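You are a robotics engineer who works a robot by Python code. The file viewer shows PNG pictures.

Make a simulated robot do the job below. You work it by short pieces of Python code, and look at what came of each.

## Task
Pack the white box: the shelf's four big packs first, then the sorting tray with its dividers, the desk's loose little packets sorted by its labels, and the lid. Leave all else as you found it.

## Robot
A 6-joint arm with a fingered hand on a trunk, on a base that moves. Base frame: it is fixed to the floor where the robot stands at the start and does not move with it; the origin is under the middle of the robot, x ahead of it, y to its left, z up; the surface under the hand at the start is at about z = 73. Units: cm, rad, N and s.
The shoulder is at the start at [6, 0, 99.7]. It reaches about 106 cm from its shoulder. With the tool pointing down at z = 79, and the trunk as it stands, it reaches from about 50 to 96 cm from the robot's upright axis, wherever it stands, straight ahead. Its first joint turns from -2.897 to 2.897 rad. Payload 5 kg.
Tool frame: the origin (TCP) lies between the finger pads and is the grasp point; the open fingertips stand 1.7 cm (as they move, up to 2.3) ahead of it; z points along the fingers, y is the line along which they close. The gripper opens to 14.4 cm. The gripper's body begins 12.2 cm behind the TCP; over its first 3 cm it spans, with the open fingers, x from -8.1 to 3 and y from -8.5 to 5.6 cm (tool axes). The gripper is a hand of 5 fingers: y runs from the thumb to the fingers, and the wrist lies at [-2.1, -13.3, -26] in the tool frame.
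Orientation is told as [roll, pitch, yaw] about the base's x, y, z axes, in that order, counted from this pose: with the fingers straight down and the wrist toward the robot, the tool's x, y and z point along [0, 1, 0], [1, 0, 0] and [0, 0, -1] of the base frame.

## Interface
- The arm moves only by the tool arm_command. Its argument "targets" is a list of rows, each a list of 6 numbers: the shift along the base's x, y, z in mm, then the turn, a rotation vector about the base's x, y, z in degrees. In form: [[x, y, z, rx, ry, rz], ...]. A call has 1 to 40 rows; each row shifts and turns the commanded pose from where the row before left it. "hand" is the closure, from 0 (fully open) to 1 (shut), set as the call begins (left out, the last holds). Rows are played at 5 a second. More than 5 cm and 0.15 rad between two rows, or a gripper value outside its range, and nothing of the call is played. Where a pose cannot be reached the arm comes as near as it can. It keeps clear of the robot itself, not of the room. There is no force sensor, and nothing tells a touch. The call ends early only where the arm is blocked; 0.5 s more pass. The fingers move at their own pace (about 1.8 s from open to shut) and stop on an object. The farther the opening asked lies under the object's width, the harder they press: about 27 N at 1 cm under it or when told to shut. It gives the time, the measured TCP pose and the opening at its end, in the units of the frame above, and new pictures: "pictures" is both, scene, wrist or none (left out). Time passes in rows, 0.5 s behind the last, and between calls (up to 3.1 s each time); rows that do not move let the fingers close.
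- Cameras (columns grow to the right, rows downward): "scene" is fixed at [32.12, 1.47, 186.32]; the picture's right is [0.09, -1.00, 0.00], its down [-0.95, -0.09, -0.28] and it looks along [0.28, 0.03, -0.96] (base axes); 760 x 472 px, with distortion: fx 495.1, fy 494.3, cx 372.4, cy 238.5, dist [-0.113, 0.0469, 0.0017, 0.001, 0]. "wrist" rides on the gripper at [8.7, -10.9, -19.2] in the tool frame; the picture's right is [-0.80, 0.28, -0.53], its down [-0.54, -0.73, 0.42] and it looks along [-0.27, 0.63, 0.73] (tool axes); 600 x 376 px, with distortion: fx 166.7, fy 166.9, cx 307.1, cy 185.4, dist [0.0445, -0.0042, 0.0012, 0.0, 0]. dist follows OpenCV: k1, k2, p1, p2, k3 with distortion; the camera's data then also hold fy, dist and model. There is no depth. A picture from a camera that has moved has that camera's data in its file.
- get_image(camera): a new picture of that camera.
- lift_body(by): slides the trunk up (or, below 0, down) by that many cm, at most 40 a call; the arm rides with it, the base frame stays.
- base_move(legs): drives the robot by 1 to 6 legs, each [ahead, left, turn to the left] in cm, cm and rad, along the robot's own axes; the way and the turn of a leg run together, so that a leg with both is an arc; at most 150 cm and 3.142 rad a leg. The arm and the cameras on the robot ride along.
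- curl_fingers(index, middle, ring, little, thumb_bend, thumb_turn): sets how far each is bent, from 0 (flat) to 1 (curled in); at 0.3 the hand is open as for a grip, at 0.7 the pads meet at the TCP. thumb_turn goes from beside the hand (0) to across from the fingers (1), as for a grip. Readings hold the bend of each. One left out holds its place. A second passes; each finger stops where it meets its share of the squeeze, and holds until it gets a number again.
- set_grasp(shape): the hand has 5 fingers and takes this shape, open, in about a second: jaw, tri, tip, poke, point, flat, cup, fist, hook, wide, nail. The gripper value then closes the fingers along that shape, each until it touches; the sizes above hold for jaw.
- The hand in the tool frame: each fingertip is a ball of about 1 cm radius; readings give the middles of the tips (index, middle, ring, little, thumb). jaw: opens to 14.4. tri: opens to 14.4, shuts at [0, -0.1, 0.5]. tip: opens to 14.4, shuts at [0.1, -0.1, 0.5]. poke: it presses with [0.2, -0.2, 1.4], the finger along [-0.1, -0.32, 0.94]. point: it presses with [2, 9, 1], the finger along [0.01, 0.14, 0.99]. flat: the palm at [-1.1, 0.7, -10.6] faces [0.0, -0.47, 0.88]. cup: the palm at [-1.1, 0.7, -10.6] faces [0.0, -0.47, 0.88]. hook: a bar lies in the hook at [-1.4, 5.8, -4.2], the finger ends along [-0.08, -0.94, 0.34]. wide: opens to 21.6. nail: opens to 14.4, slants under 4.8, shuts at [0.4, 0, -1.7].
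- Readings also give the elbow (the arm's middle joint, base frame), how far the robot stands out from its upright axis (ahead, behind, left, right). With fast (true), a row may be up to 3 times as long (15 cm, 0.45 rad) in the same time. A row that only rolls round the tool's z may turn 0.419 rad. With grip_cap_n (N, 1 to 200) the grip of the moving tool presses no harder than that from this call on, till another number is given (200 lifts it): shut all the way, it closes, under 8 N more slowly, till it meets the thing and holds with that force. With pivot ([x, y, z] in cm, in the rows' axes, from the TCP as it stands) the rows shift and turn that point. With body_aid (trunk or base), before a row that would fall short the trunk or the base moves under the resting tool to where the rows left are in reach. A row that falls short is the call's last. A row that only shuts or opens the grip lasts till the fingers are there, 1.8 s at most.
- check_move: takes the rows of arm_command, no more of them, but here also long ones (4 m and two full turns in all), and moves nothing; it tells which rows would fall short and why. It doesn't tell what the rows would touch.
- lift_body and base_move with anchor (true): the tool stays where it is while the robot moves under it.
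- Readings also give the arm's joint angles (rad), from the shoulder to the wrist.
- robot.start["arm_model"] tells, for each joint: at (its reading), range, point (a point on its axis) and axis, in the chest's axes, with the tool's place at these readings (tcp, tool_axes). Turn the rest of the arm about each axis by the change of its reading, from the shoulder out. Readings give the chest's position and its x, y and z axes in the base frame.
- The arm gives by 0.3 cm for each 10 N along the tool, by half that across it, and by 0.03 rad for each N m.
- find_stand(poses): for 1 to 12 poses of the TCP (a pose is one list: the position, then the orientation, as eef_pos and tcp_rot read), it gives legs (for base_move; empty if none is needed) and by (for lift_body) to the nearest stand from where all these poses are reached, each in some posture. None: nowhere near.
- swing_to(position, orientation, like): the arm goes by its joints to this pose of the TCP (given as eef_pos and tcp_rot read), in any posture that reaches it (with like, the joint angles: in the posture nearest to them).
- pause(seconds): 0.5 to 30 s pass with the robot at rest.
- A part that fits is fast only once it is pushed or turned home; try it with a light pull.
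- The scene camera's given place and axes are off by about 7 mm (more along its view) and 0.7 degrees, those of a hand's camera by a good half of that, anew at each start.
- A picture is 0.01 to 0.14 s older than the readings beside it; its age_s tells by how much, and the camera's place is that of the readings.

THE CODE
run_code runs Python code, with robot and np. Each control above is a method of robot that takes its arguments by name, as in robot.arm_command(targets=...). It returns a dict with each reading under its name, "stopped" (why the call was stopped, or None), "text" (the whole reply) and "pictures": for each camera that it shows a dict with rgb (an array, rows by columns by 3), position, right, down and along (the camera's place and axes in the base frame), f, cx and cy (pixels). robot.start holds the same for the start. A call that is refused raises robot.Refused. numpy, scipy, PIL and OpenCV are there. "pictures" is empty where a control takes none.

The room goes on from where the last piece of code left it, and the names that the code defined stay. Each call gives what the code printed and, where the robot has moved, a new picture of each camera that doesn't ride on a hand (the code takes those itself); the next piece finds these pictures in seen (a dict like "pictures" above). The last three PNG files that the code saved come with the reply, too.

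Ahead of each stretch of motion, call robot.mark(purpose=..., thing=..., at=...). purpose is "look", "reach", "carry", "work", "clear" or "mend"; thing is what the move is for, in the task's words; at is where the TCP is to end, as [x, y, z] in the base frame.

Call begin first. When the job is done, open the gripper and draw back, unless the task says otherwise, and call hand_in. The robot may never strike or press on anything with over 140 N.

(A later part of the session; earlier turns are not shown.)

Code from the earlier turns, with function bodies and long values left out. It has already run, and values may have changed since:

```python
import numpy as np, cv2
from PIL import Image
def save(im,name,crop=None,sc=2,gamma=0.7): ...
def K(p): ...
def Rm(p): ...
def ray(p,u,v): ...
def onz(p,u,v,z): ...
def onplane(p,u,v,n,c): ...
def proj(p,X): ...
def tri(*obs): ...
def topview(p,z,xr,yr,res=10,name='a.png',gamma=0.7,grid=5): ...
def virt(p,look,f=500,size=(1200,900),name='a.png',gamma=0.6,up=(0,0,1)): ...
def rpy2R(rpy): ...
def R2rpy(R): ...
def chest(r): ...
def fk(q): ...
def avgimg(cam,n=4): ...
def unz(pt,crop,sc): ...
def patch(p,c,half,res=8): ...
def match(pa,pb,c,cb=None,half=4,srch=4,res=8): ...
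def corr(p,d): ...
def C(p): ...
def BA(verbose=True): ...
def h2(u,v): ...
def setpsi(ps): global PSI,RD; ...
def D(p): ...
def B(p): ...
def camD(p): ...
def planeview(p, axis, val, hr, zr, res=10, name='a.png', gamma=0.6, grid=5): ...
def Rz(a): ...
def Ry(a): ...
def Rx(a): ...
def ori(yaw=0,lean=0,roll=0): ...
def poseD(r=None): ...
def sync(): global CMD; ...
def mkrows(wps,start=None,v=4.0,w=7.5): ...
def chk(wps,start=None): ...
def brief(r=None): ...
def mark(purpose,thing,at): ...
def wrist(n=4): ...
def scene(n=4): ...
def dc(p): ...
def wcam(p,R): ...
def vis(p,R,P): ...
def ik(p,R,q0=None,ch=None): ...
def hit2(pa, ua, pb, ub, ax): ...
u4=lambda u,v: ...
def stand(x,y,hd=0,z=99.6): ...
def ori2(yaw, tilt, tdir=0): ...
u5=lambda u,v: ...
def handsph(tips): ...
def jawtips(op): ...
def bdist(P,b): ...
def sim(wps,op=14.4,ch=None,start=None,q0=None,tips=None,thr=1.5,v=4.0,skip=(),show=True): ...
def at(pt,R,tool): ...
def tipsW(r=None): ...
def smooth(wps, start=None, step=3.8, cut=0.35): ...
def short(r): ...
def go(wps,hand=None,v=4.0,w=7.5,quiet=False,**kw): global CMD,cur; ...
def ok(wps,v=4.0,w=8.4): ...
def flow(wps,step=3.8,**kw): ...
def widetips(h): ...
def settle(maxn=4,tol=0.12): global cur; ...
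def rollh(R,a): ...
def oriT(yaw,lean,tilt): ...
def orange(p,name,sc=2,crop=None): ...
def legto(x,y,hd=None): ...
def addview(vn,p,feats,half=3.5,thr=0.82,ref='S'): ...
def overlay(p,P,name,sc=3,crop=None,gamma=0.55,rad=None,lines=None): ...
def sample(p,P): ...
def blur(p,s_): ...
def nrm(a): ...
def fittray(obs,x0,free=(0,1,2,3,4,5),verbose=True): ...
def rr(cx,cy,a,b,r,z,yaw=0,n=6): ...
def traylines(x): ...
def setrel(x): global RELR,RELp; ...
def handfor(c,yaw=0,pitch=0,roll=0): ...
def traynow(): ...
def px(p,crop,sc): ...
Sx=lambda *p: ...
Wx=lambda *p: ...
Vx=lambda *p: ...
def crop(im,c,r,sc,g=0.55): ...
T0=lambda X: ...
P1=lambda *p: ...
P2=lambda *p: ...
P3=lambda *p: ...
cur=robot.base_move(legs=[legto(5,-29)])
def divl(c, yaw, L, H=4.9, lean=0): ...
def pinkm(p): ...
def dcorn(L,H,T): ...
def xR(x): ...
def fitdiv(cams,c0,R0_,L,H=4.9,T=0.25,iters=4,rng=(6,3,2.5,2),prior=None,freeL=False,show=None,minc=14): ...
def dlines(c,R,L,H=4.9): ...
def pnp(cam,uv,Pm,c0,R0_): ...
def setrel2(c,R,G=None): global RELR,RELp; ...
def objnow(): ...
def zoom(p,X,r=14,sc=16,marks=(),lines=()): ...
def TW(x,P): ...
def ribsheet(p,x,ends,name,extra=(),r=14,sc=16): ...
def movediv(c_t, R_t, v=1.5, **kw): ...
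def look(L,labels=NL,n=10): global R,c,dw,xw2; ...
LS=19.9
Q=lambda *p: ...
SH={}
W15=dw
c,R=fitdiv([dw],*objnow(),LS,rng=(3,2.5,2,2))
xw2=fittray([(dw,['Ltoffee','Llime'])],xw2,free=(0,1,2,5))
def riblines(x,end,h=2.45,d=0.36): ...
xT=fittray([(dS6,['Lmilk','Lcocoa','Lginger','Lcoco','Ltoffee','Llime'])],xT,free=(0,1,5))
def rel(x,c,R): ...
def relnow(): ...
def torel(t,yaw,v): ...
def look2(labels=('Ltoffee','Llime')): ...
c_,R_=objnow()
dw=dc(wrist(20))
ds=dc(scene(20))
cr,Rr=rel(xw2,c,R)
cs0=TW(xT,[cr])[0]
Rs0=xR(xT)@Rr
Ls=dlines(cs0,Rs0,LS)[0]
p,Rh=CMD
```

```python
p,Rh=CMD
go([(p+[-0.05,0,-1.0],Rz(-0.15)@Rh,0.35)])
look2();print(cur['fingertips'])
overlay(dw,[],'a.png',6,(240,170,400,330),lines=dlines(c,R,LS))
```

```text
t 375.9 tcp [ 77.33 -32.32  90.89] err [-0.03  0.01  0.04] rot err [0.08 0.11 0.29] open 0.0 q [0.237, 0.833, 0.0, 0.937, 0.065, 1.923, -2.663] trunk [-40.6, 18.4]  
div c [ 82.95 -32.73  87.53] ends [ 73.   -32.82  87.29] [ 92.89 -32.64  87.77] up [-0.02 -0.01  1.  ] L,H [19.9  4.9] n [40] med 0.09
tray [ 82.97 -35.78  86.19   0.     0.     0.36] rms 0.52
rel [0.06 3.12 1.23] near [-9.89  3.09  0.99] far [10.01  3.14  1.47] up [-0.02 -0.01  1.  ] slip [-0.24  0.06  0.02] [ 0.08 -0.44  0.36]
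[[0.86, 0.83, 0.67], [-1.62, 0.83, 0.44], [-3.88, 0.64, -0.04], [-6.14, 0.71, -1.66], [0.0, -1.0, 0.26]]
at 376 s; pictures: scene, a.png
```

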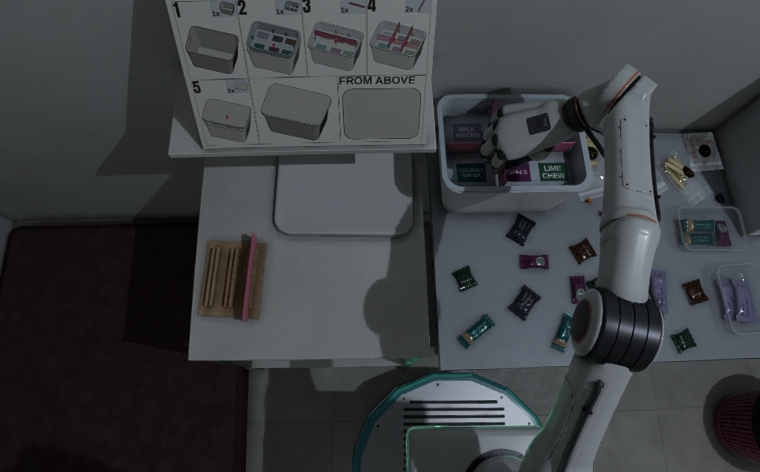

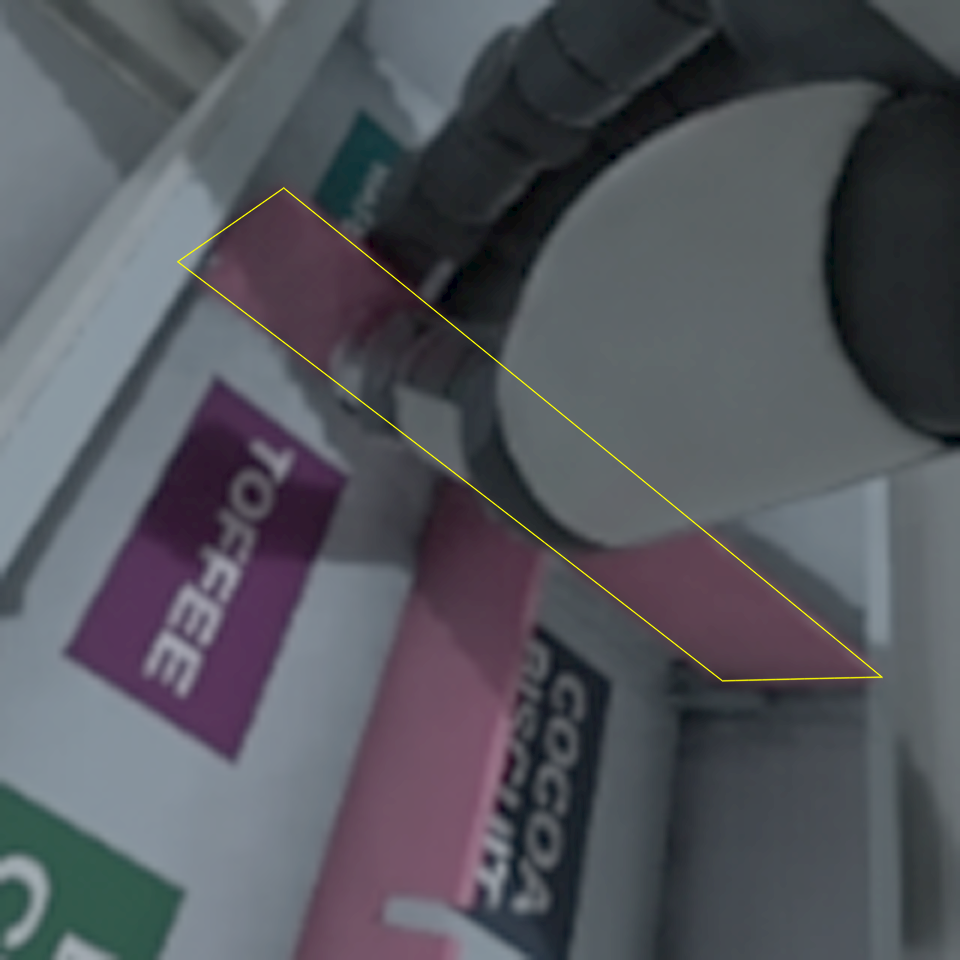

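```python
c_,R_=objnow()
go([movediv(c_+[0,0,-1.4],Ry(1.2)@R_,0.45)])
look2()
Q=lambda *p:px(p,(150,110),4)
A_,B_=onz(W15,*Q(373,536),78.85),onz(W15,*Q(770,814),78.85);print(A_,B_,np.linalg.norm(A_-B_))
ds=dc(scene(10));yw=np.degrees(np.arctan2(*(B_-A_)[[1,0]]))
cs,Rs=fitdiv([ds],(A_+B_)/2+[-0.4,0.9,-4.9],Rz(yw),LS,prior=[2,2,0.02,15,0.1,15]);print(' top',cs+Rs[:,2]*4.9,yw)
```

```text
t 376.9 tcp [ 77.51 -32.35  89.69] err [ 0.08 -0.02  0.13] rot err [0.07 0.17 0.31] open 0.0 q [0.236, 0.864, 0.0, 0.913, 0.054, 1.936, -2.658] trunk [-40.6, 18.4]  
div c [ 83.64 -32.56  85.76] ends [ 73.69 -32.75  85.91] [ 93.59 -32.37  85.62] up [0.01 0.02 1.  ] L,H [19.9  4.9] n [26] med 0.17
tray [ 82.97 -35.86  86.13   0.     0.     0.32] rms 0.62
rel [ 0.76  3.35 -0.46] near [-9.19  3.22 -0.32] far [10.71  3.49 -0.61] up [0.01 0.02 1.  ] slip [-0.57  0.11  0.5 ] [ 1.3   1.1  -0.59]
[47.06 24.18 78.85] [66.99 22.58 78.85] 19.992391986813253
div c [56.88 24.62 73.95] ends [46.96 25.33 74.01] [66.81 23.91 73.89] up [ 0.   -0.09  1.  ] L,H [19.9  4.9] n [76] med 0.15
 top [56.88 24.2  78.83] -4.5936724705868315
at 377 s; pictures: scene
```

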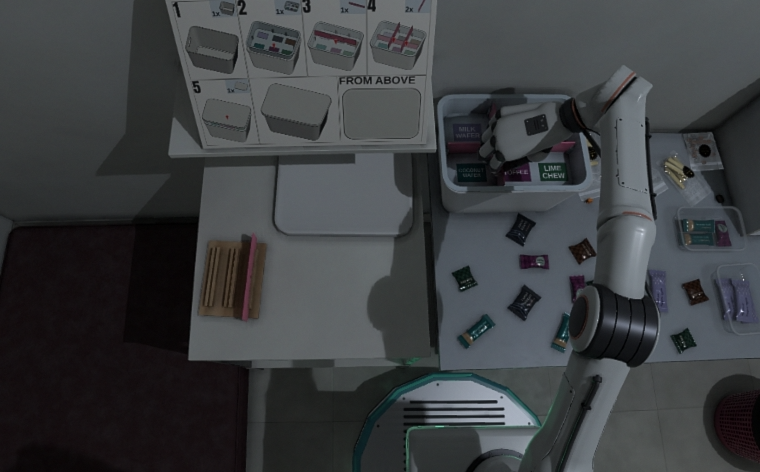

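```python
p,R=CMD
mark('clear','short divider',p+[-2,0,7])
go([(p+[0,0,0.1],R,0.1)],hand=0.9,quiet=True)
A_=(A_+SH['R'][0])/2;B_=(B_+SH['R'][1])/2;u=(B_-A_)/np.linalg.norm(B_-A_);yw=np.degrees(np.arctan2(u[1],u[0]))
RS=oriT(90+yw+5.5,3,6);gp=(A_+B_)/2-5.5*u+[0,0.45+0.13+0.0,-1.7];pS=at(gp,RS,(0,0,0.45))[0];print(gp,pS)
wps=[(p+[0,0,4],R),(p+[-4,1,8],R),((60,-20,97),RS),((54,6,91),RS),(pS+[0,-1,8.5],RS),(pS+[0,0,3.8],RS)]
sim(wps,tips=widetips(0.9),skip=('rackM','rackR'))
mark('reach','short divider',pS)
flow(wps,hand=0.9)
dw=dc(wrist(6));s=scene(12);ds=dc(s);S7=s;dS7=ds
print(tipsW())
overlay(dw,tipsW(),'a.png',4,(150,110,430,376),rad=1,lines=[np.array([A_,B_])])
topview(ds,91.25,(68,97),(-54,-16),30,'b.png',0.8,grid=0)
```

```text
[51.62 24.41 77.15] [51.57 24.38 77.6 ]
0 [ 77.43 -32.33  93.56] err 0.0 dq 0.08 min|q6| 2.02 [ 0.24  0.85  0.    0.85  0.01  2.02 -2.65] {}
1 [ 73.43 -31.33  97.56] err 0.0 dq 0.11 min|q6| 1.99 [ 0.24  0.67  0.    1.05  0.03  1.99 -2.65] {}
2 [ 60. -20.  97.] err 0.0 dq 0.19 min|q6| 1.54 [ 0.09  0.16  0.    1.79  0.29  1.54 -2.45] {}
3 [54.  6. 91.] err 0.0 dq 0.09 min|q6| 0.97 [-0.47  0.17  0.    1.93  0.59  0.97 -1.97] {}
4 [51.57 23.38 86.1 ] err 0.0 dq 0.07 min|q6| 0.71 [-0.78  0.43  0.    1.7   0.65  0.71 -1.67] {}
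5 [51.57 24.38 81.4 ] err 0.0 dq 0.06 min|q6| 0.63 [-0.79  0.51  0.    1.71  0.77  0.63 -1.76] {}
t 382.9 tcp [51.62 24.38 81.57] err [ 0.05 -0.    0.17] rot err [-0.45  0.15  0.09] open 2.08 q [-0.791, 0.513, 0.0, 1.7, 0.749, 0.646, -1.744] trunk [-40.6, 18.4]  
[[50.81 26.39 80.99]
 [53.2  26.56 81.28]
 [55.43 26.56 82.11]
 [57.39 26.87 83.98]
 [51.71 22.25 81.13]]
at 383 s; pictures: scene, a.png, b.png
```

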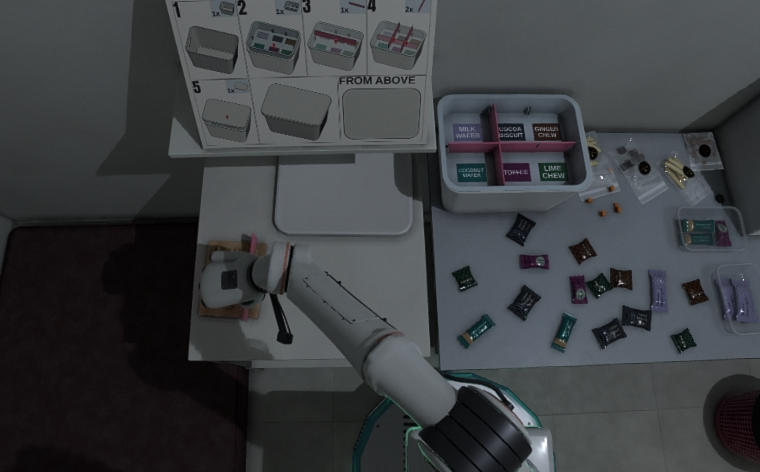

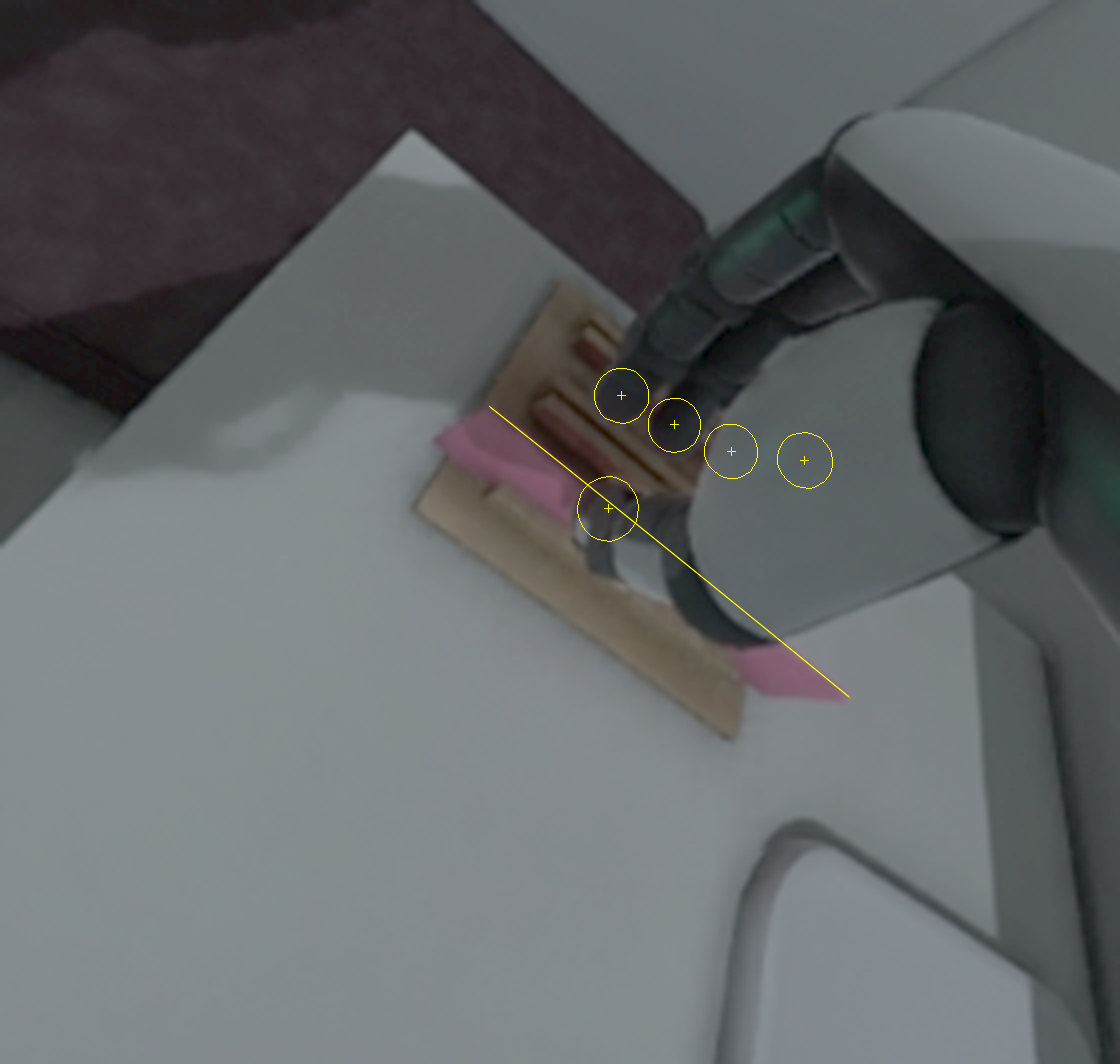

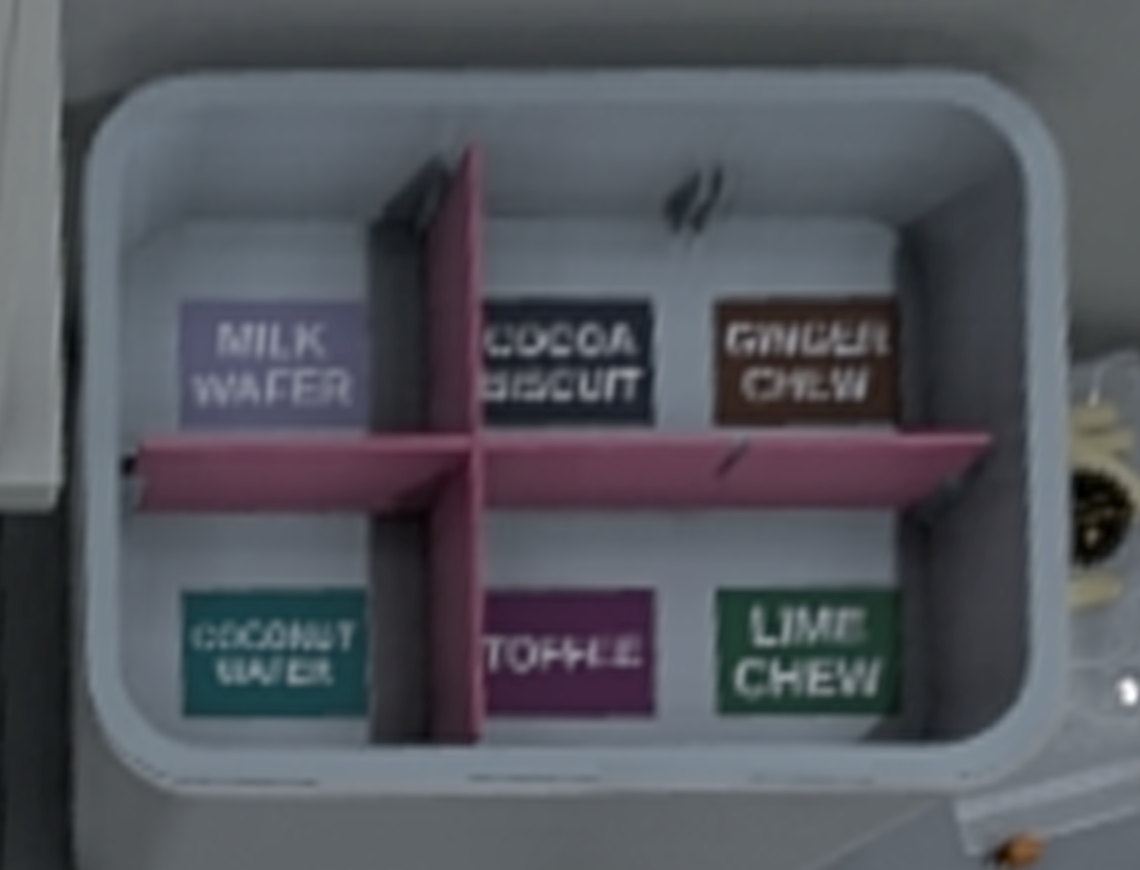

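```python
t_=pS+[0,0,-0.05]
go([(t_,RS,1.3)],quiet=True)
go([(None,None)],hand=1.0,grip_cap_n=20);print(cur['fingertips'])
mark('carry','short divider',(77.5,-41,90))
go([(t_+[0,0,2.4],RS,0.8),(t_+[0,0,7],RS,2.3)]);print(cur['fingertips'])
dw=dc(wrist(8));W17=dw;G17=poseD(cur)
c0=(A_+B_)/2+[0,0.1,-4.9+7.2];c,R=fitdiv([dw],c0,Rz(yw-1),LS,rng=(7,5,3,2,2),iters=5)
p,Rh=G17;cr=Rh.T@(c-p);print('in tool',cr,(Rh.T@R).round(3))
overlay(dw,[],'a.png',4,(150,110,430,376),lines=dlines(c,R,LS))
if np.linalg.norm(cr-[-4.9,-1.35,3.95])<0.9:
    setrel2(c,R,G17)
    wps=[handfor((57.5,4,93),-3),handfor((63,-28,95),0),handfor((73,-41,94.5),0.2),handfor((82.85,-41.65,92.5),0.2)]
    sim(wps,tips=widetips(0.99))
    flow(wps,step=3.6)
    dw=dc(wrist(16));print('pred',objnow()[0],cur['fingertips'])
    overlay(dw,[],'b.png',4,(150,110,430,376),lines=dlines(*objnow(),LS)+traylines(xw2)[:2])
```

```text
t 385.4 tcp [51.73 24.53 77.67] err [0.15 0.15 0.12] rot err [-0.34  0.15  0.09] open 0.08 q [-0.791, 0.572, 0.0, 1.716, 0.869, 0.595, -1.854] trunk [-40.6, 18.4]  
[[0.75, 0.88, 0.55], [-1.5, 0.62, 0.54], [-3.9, 0.57, 0.02], [-6.0, 0.69, -1.66], [0.05, -1.09, 0.25]]
t 387.0 tcp [51.82 24.34 84.61] err [ 0.24 -0.04  0.06] rot err [-0.34  0.15  0.09] open 0.0 q [-0.787, 0.471, 0.0, 1.681, 0.665, 0.695, -1.672] trunk [-40.6, 18.4]  
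[[0.94, 0.77, 0.62], [-1.58, 0.7, 0.51], [-3.92, 0.48, -0.03], [-5.96, 0.64, -1.67], [0.1, -1.07, 0.28]]
div c [57.   23.35 81.05] ends [47.09 24.23 81.19] [66.91 22.48 80.91] up [ 0.01 -0.02  1.  ] L,H [19.9  4.9] n [39] med 0.09
in tool [-4.77 -1.29  4.01] [[-0.99 -0.11 -0.11]
 [-0.12  0.99  0.03]
 [ 0.11  0.04 -0.99]]
0 [52.24  4.86 96.48] err 0.0 dq 0.09 min|q6| 0.73 [-0.47  0.07  0.    1.9   0.45  1.1  -1.92] {}
1 [ 57.7  -27.42  98.48] err 0.0 dq 0.09 min|q6| 1.16 [ 0.24  0.15  0.    1.76  0.13  1.75 -2.68] {}
2 [ 67.7  -40.43  97.98] err 0.0 dq 0.14 min|q6| 1.80 [ 0.39  0.56  0.    1.2  -0.06  2.04 -2.87] {}
3 [ 77.55 -41.08  95.98] err 0.0 dq 0.30 min|q6| 2.09 [ 0.35  0.98  0.    0.55 -0.18  2.29 -2.84] {}
t 392.3 tcp [ 77.85 -41.18  96.25] err [ 0.3  -0.09  0.27] rot err [-0.1   0.26  0.13] open 0.0 q [0.34, 0.997, 0.0, 0.508, -0.204, 2.328, -2.845] trunk [-40.6, 18.4]  
pred [ 83.14 -41.74  92.75] [[0.82, 0.93, 0.61], [-1.47, 0.62, 0.49], [-3.93, 0.31, 0.02], [-6.16, 0.58, -1.75], [-0.04, -1.04, 0.32]]
at 392 s; pictures: scene, a.png, b.png
```

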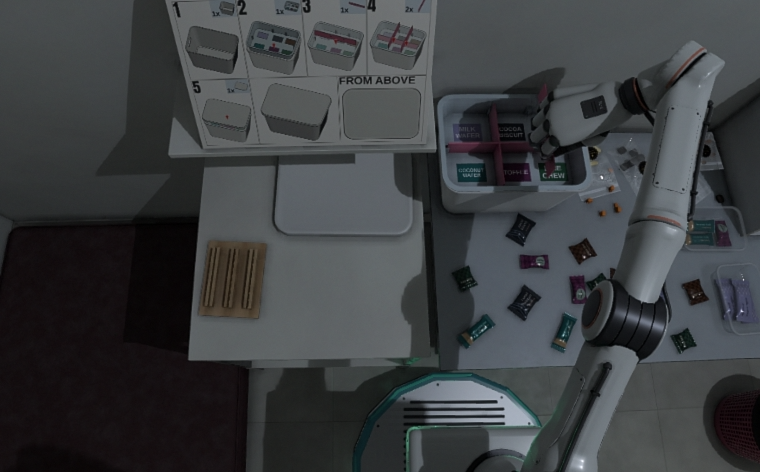

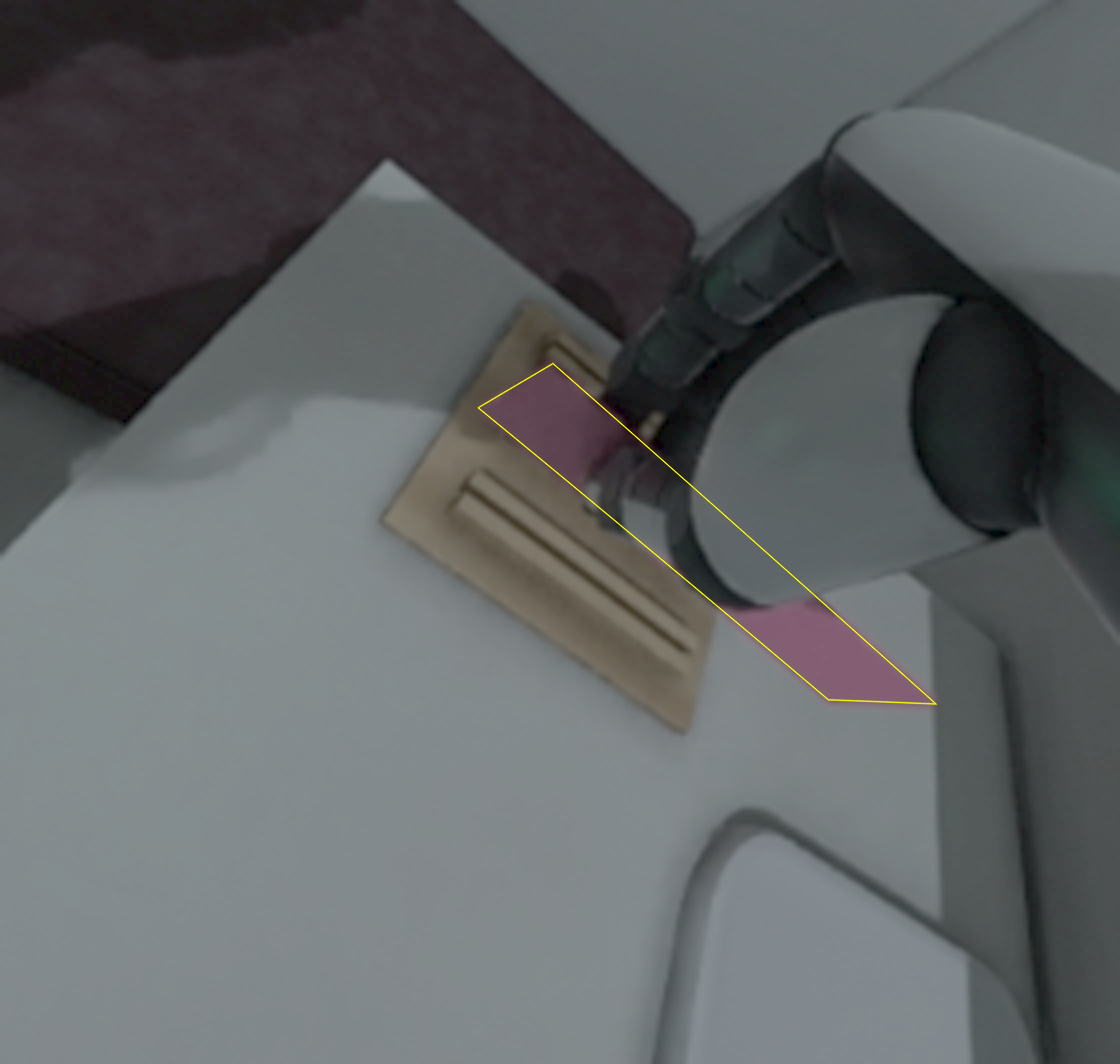

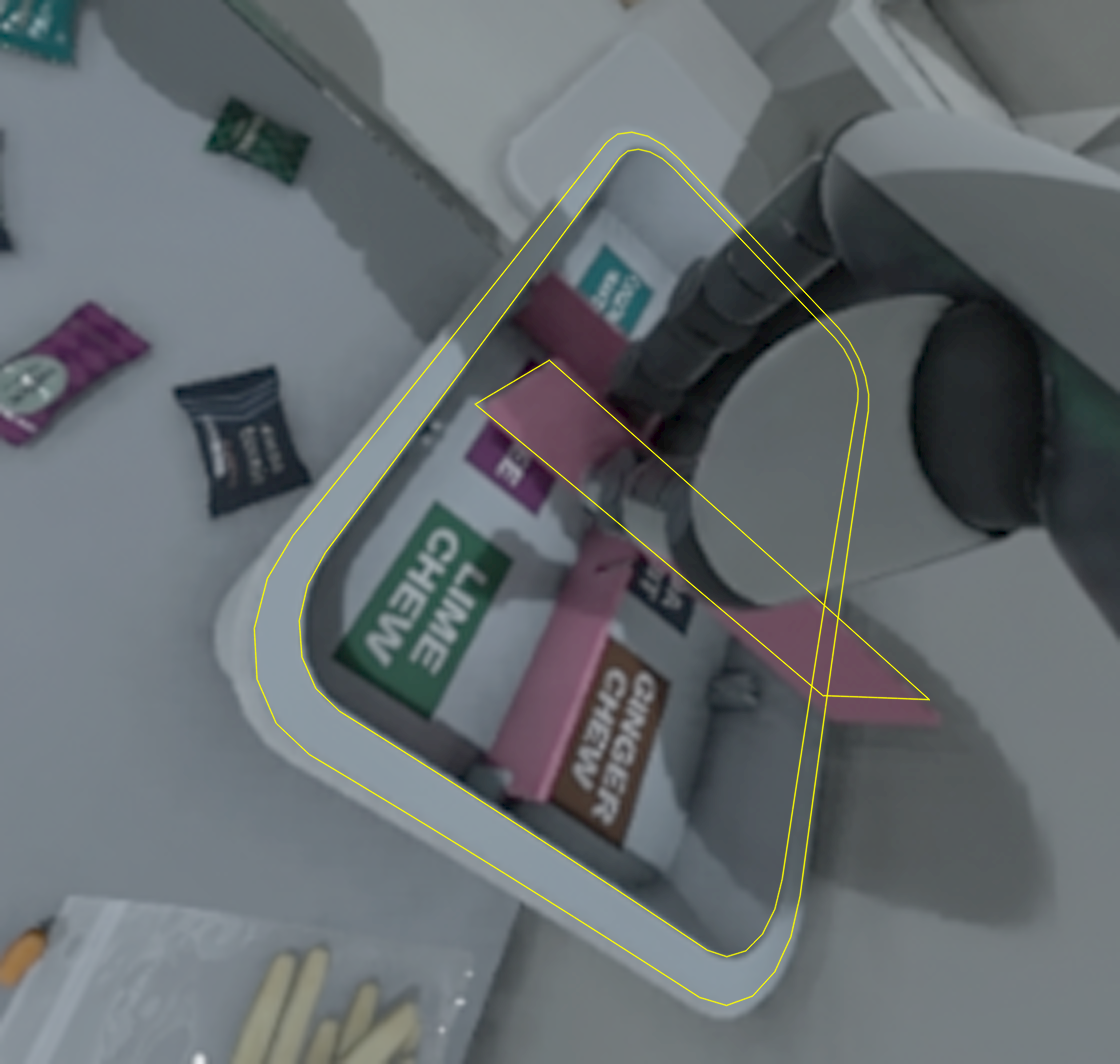

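```python
dw=dc(wrist(20))
c0,R0_=objnow();R0_=Rz(-3)@R0_;c0=c0+[0,-0.25,0]
c,R=fitdiv([dw],c0,R0_,LS,rng=(4,3,2.5,2,2),iters=5);setrel2(c,R)
xw2=fittray([(dw,['Llime','Lginger'])],xw2,free=(0,1,2,5))
cr,Rr=relnow();print('rel',cr,'near',cr-Rr[:,0]*LS/2,'far',cr+Rr[:,0]*LS/2,'up',Rr[:,2])
ribsheet(dw,xw2,['n2','s2','f2'],'a.png',r=13,sc=16)
overlay(dw,[],'b.png',6,(240,170,400,330),lines=dlines(c,R,LS))
ds=dc(scene(20));cr,Rr=rel(xw2,c,R);Ls=dlines(TW(xT,[cr])[0],xR(xT)@Rr,LS)[0]
a=[zoom(ds,Ls[i],14,16,lines=[Ls] if k else []) for k in(0,1) for i in(0,2)]
a2=[zoom(dS7,riblines(xT,e)[0][1],14,16,lines=riblines(xT,e) if k else []) for k in(0,1) for e in('f2',)]
Image.fromarray(np.vstack([np.hstack(a[:2]+a2[:1]),np.hstack(a[2:]+a2[1:])])).save('c.png')
```

```text
div c [ 83.42 -42.05  92.92] ends [ 73.47 -41.71  92.72] [ 93.36 -42.4   93.12] up [-0.02  0.01  1.  ] L,H [19.9  4.9] n [47] med 0.12
tray [ 82.93 -35.97  86.37   0.     0.     0.03] rms 0.69
rel [ 0.56 -6.03  6.45] near [-9.39 -5.67  6.25] far [10.5  -6.38  6.64] up [-0.02  0.01  1.  ]
at 392 s; pictures: a.png, b.png, c.png
```

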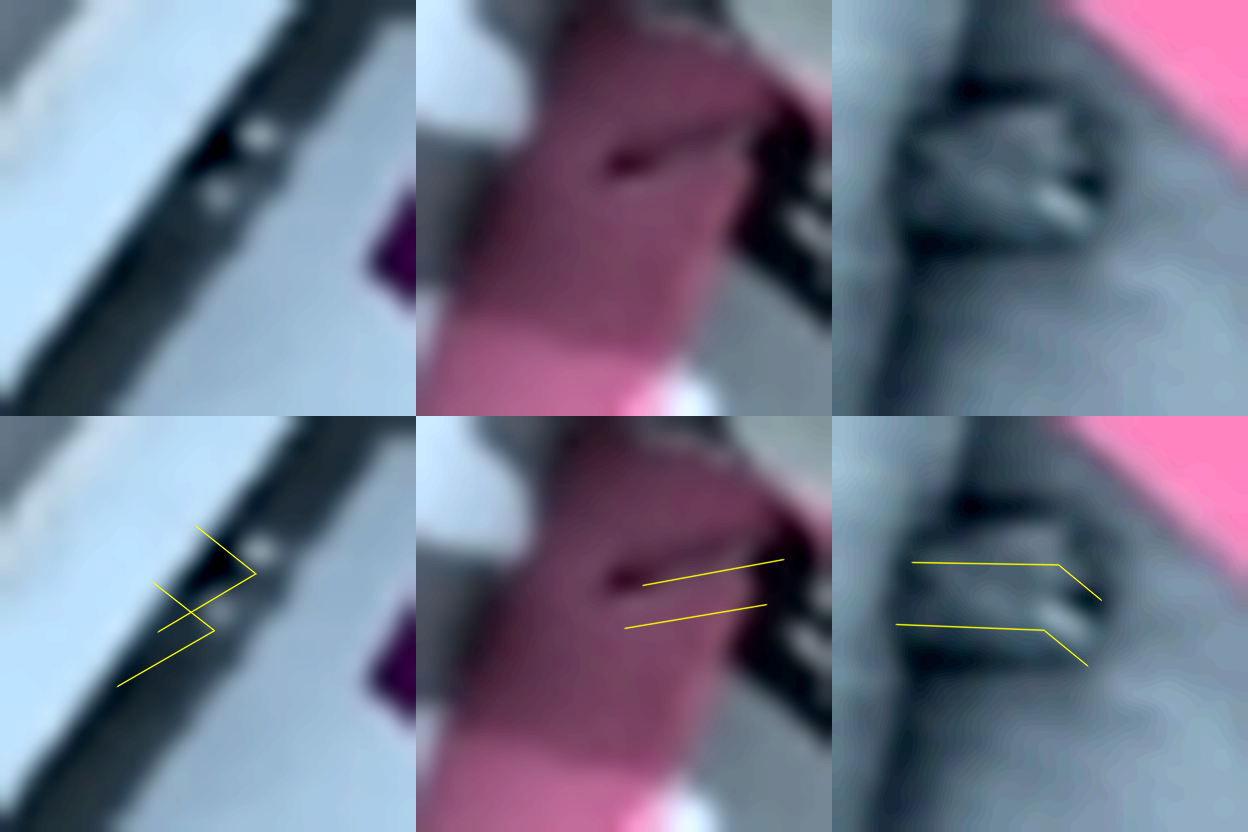

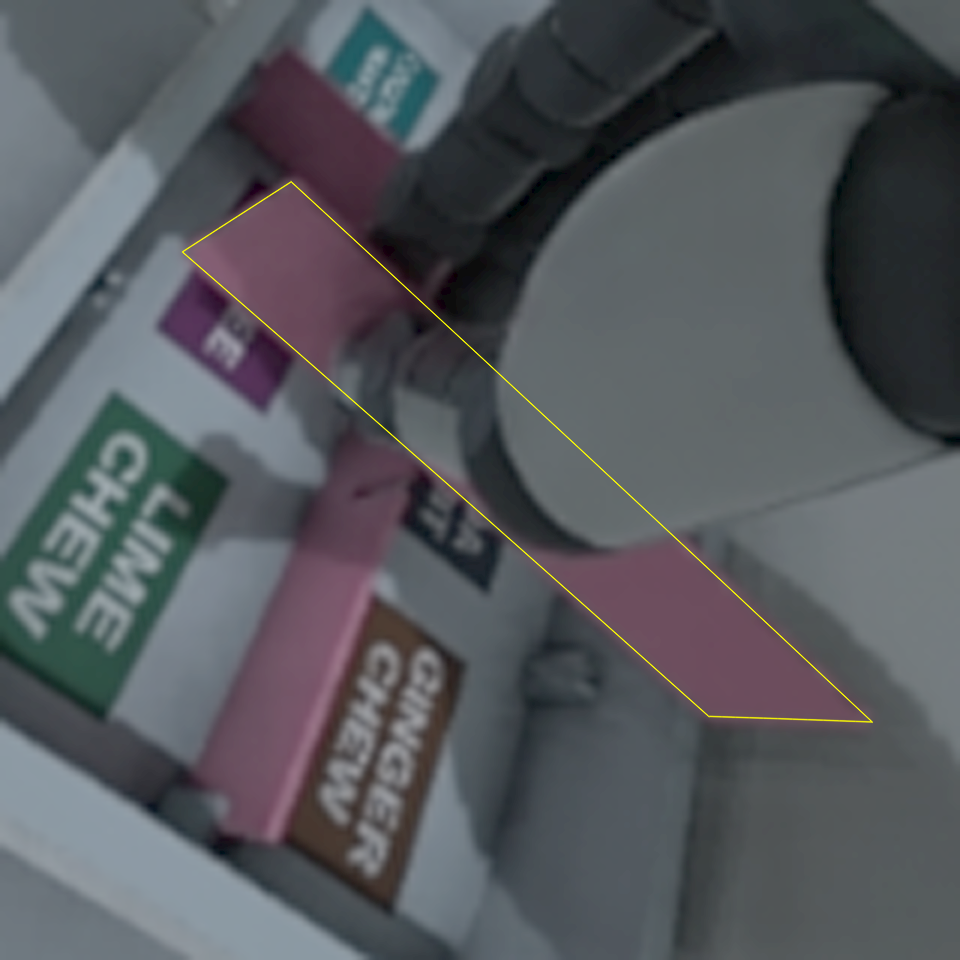

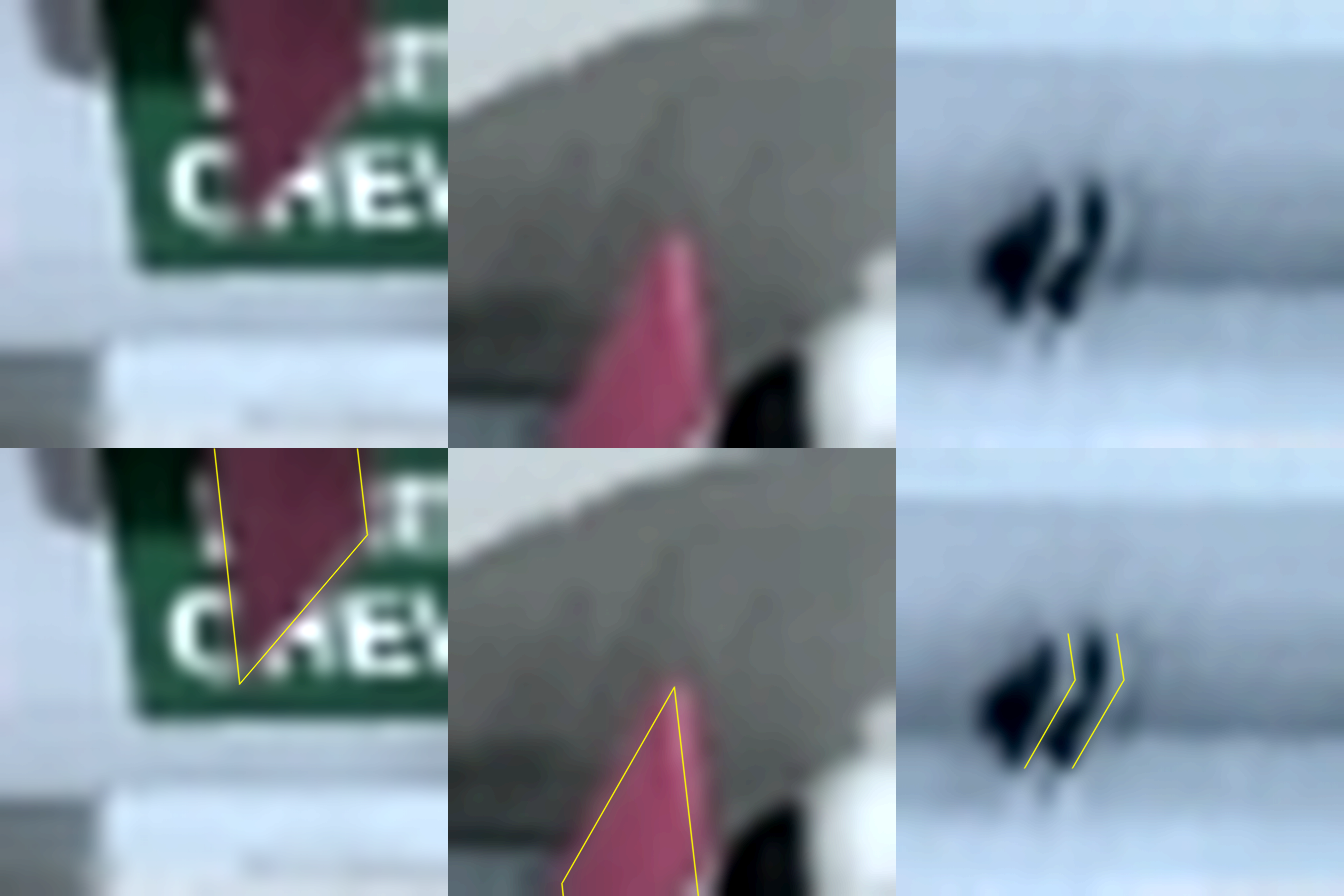

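```python
LB=('Llime','Lginger')
go([torel([0.03,-5.75,5.35],0.1,0.6)],w=1.5)
look2(LB)
overlay(dw,[],'a.png',6,(240,170,400,330),lines=dlines(c,R,LS))
```

```text
t 394.5 tcp [ 77.17 -41.06  95.18] err [0.11 0.   0.18] rot err [ 0.11  0.21 -0.14] open 0.0 q [0.344, 1.007, 0.0, 0.527, -0.223, 2.361, -2.897] trunk [-40.6, 18.4]  
div c [ 82.55 -41.61  91.57] ends [ 72.6  -41.57  91.57] [ 92.5  -41.65  91.57] up [ 0.   -0.01  1.  ] L,H [19.9  4.9] n [45] med 0.13
tray [ 82.9  -35.81  86.39   0.     0.     0.02] rms 0.8
rel [-0.28 -5.74  5.08] near [-10.23  -5.7    5.08] far [ 9.67 -5.78  5.08] up [ 0.   -0.01  1.  ] slip [0.15 0.1  0.16] [-0.2   0.02  0.1 ]
at 394 s; pictures: scene, a.png
```

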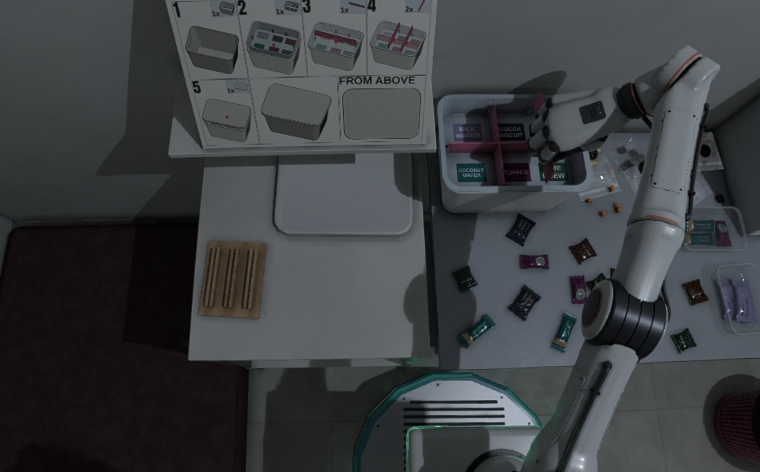

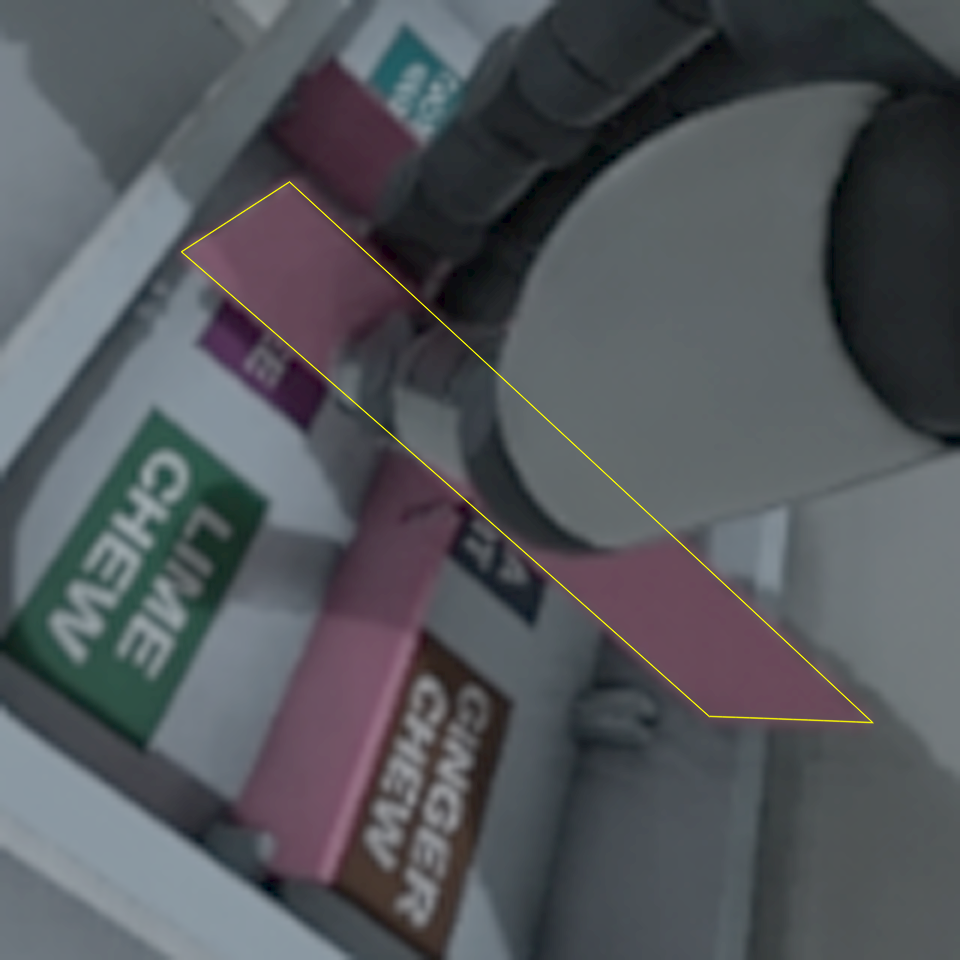

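```python
mark('work','short divider',poseD(cur)[0]-[0,0,5.1])
go([torel([0.03,-5.75,5.15],0.1,0.15),torel([0.03,-5.75,3.0],0.1,0.5)])
look2(LB);print(cur['fingertips'])
overlay(dw,[],'a.png',6,(240,170,400,330),lines=dlines(c,R,LS))
ribsheet(dw,xw2,['n2','s2','f2'],'b.png',r=13,sc=16,extra=[np.linspace(c-R[:,0]*LS/2,c+R[:,0]*LS/2,30)])
```

```text
t 396.5 tcp [ 77.41 -40.99  92.98] err [0.04 0.09 0.06] rot err [-0.09  0.41 -0.01] open 0.0 q [0.337, 1.014, 0.0, 0.562, -0.199, 2.302, -2.885] trunk [-40.6, 18.4]  
div c [ 82.8  -41.66  89.6 ] ends [ 72.85 -41.82  89.77] [ 92.75 -41.51  89.43] up [0.02 0.01 1.  ] L,H [19.9  4.9] n [44] med 0.13
tray [ 82.97 -35.89  86.28   0.     0.     0.02] rms 0.91
rel [-0.11 -5.71  3.21] near [-10.06  -5.86   3.39] far [ 9.84 -5.56  3.04] up [0.02 0.01 1.  ] slip [-0.02 -0.13 -0.24] [ 0.01  0.83 -0.6 ]
[[0.82, 0.93, 0.61], [-1.47, 0.62, 0.49], [-3.93, 0.31, 0.02], [-6.05, 0.69, -1.75], [-0.04, -1.04, 0.32]]
at 396 s; pictures: scene, a.png, b.png
```

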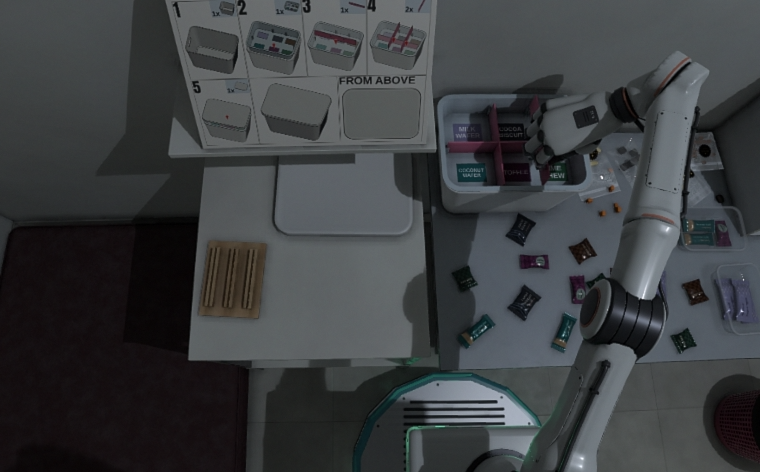

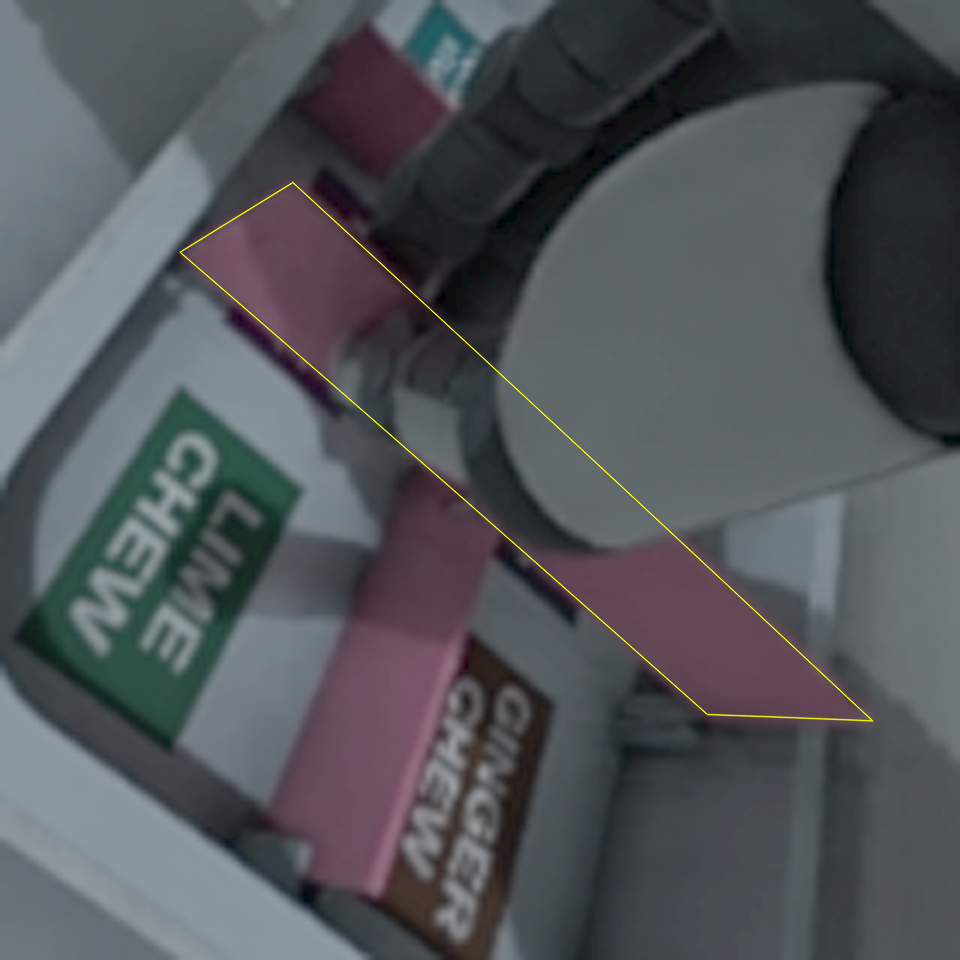

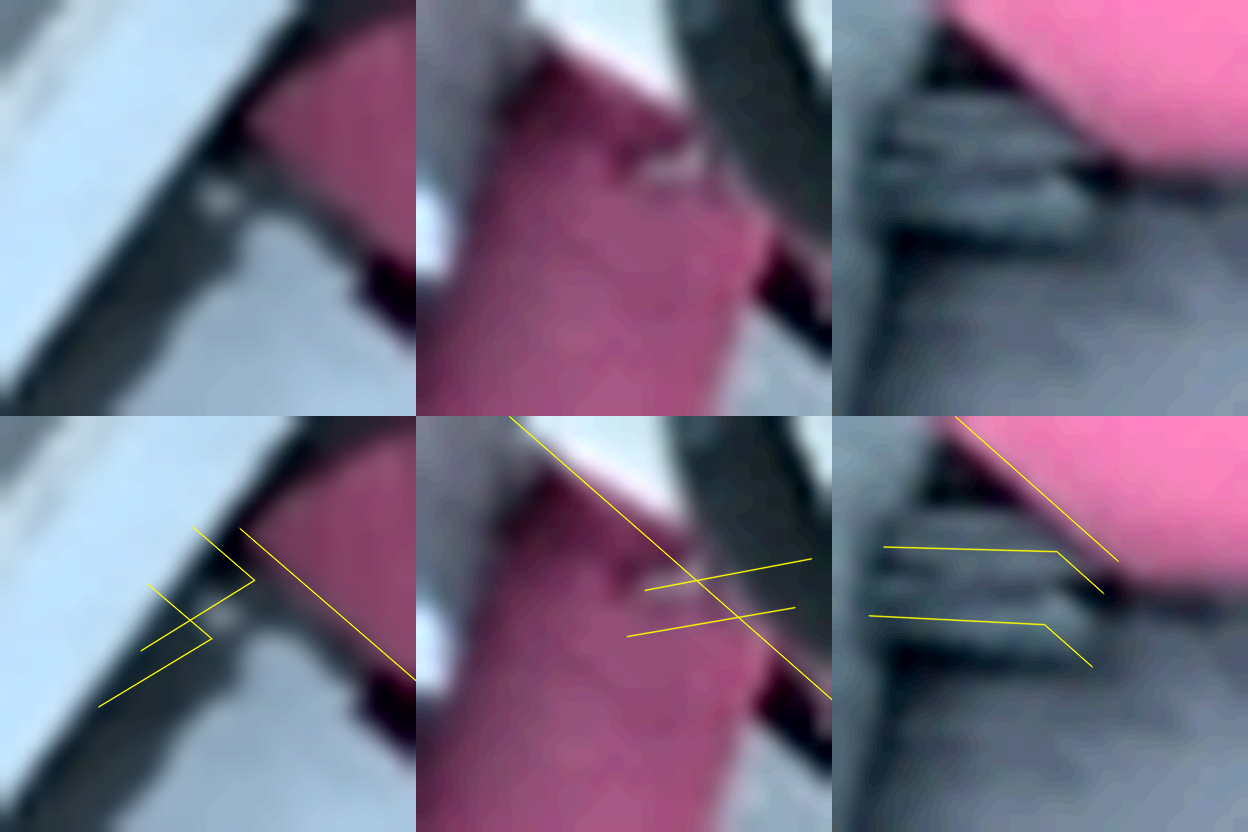

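```python
p,Rh=CMD
go([(p+[0.05,-0.03,-0.35],Rz(-0.2)@Rh,0.35),(p+[0.05,-0.03,-1.45],Rz(-0.2)@Rh,0.3)])
look2(LB);print(cur['fingertips'])
overlay(dw,[],'a.png',6,(240,170,400,330),lines=dlines(c,R,LS))
ribsheet(dw,xw2,['n2','s2','f2'],'b.png',r=13,sc=16,extra=[np.linspace(c-R[:,0]*LS/2,c+R[:,0]*LS/2,30)])
```

```text
t 398.1 tcp [ 77.39 -41.07  91.39] err [-0.03  0.03 -0.08] rot err [-0.09  0.41  0.08] open 0.0 q [0.339, 1.009, 0.0, 0.607, -0.168, 2.244, -2.873] trunk [-40.6, 18.4]  
div c [ 82.96 -41.77  87.97] ends [ 73.01 -41.81  87.94] [ 92.91 -41.74  88.  ] up [-0.    0.02  1.  ] L,H [19.9  4.9] n [46] med 0.12
tray [ 83.03 -35.91  86.31   0.     0.     0.09] rms 1.0
rel [-0.01 -5.81  1.56] near [-9.96 -5.83  1.53] far [ 9.94 -5.79  1.58] up [-0.    0.02  1.  ] slip [-0.18 -0.04  0.05] [ 0.98 -1.03  0.44]
[[0.92, 0.83, 0.54], [-1.47, 0.62, 0.49], [-3.93, 0.31, 0.02], [-6.1, 0.62, -1.65], [0.09, -1.15, 0.38]]
at 398 s; pictures: scene, a.png, b.png
```

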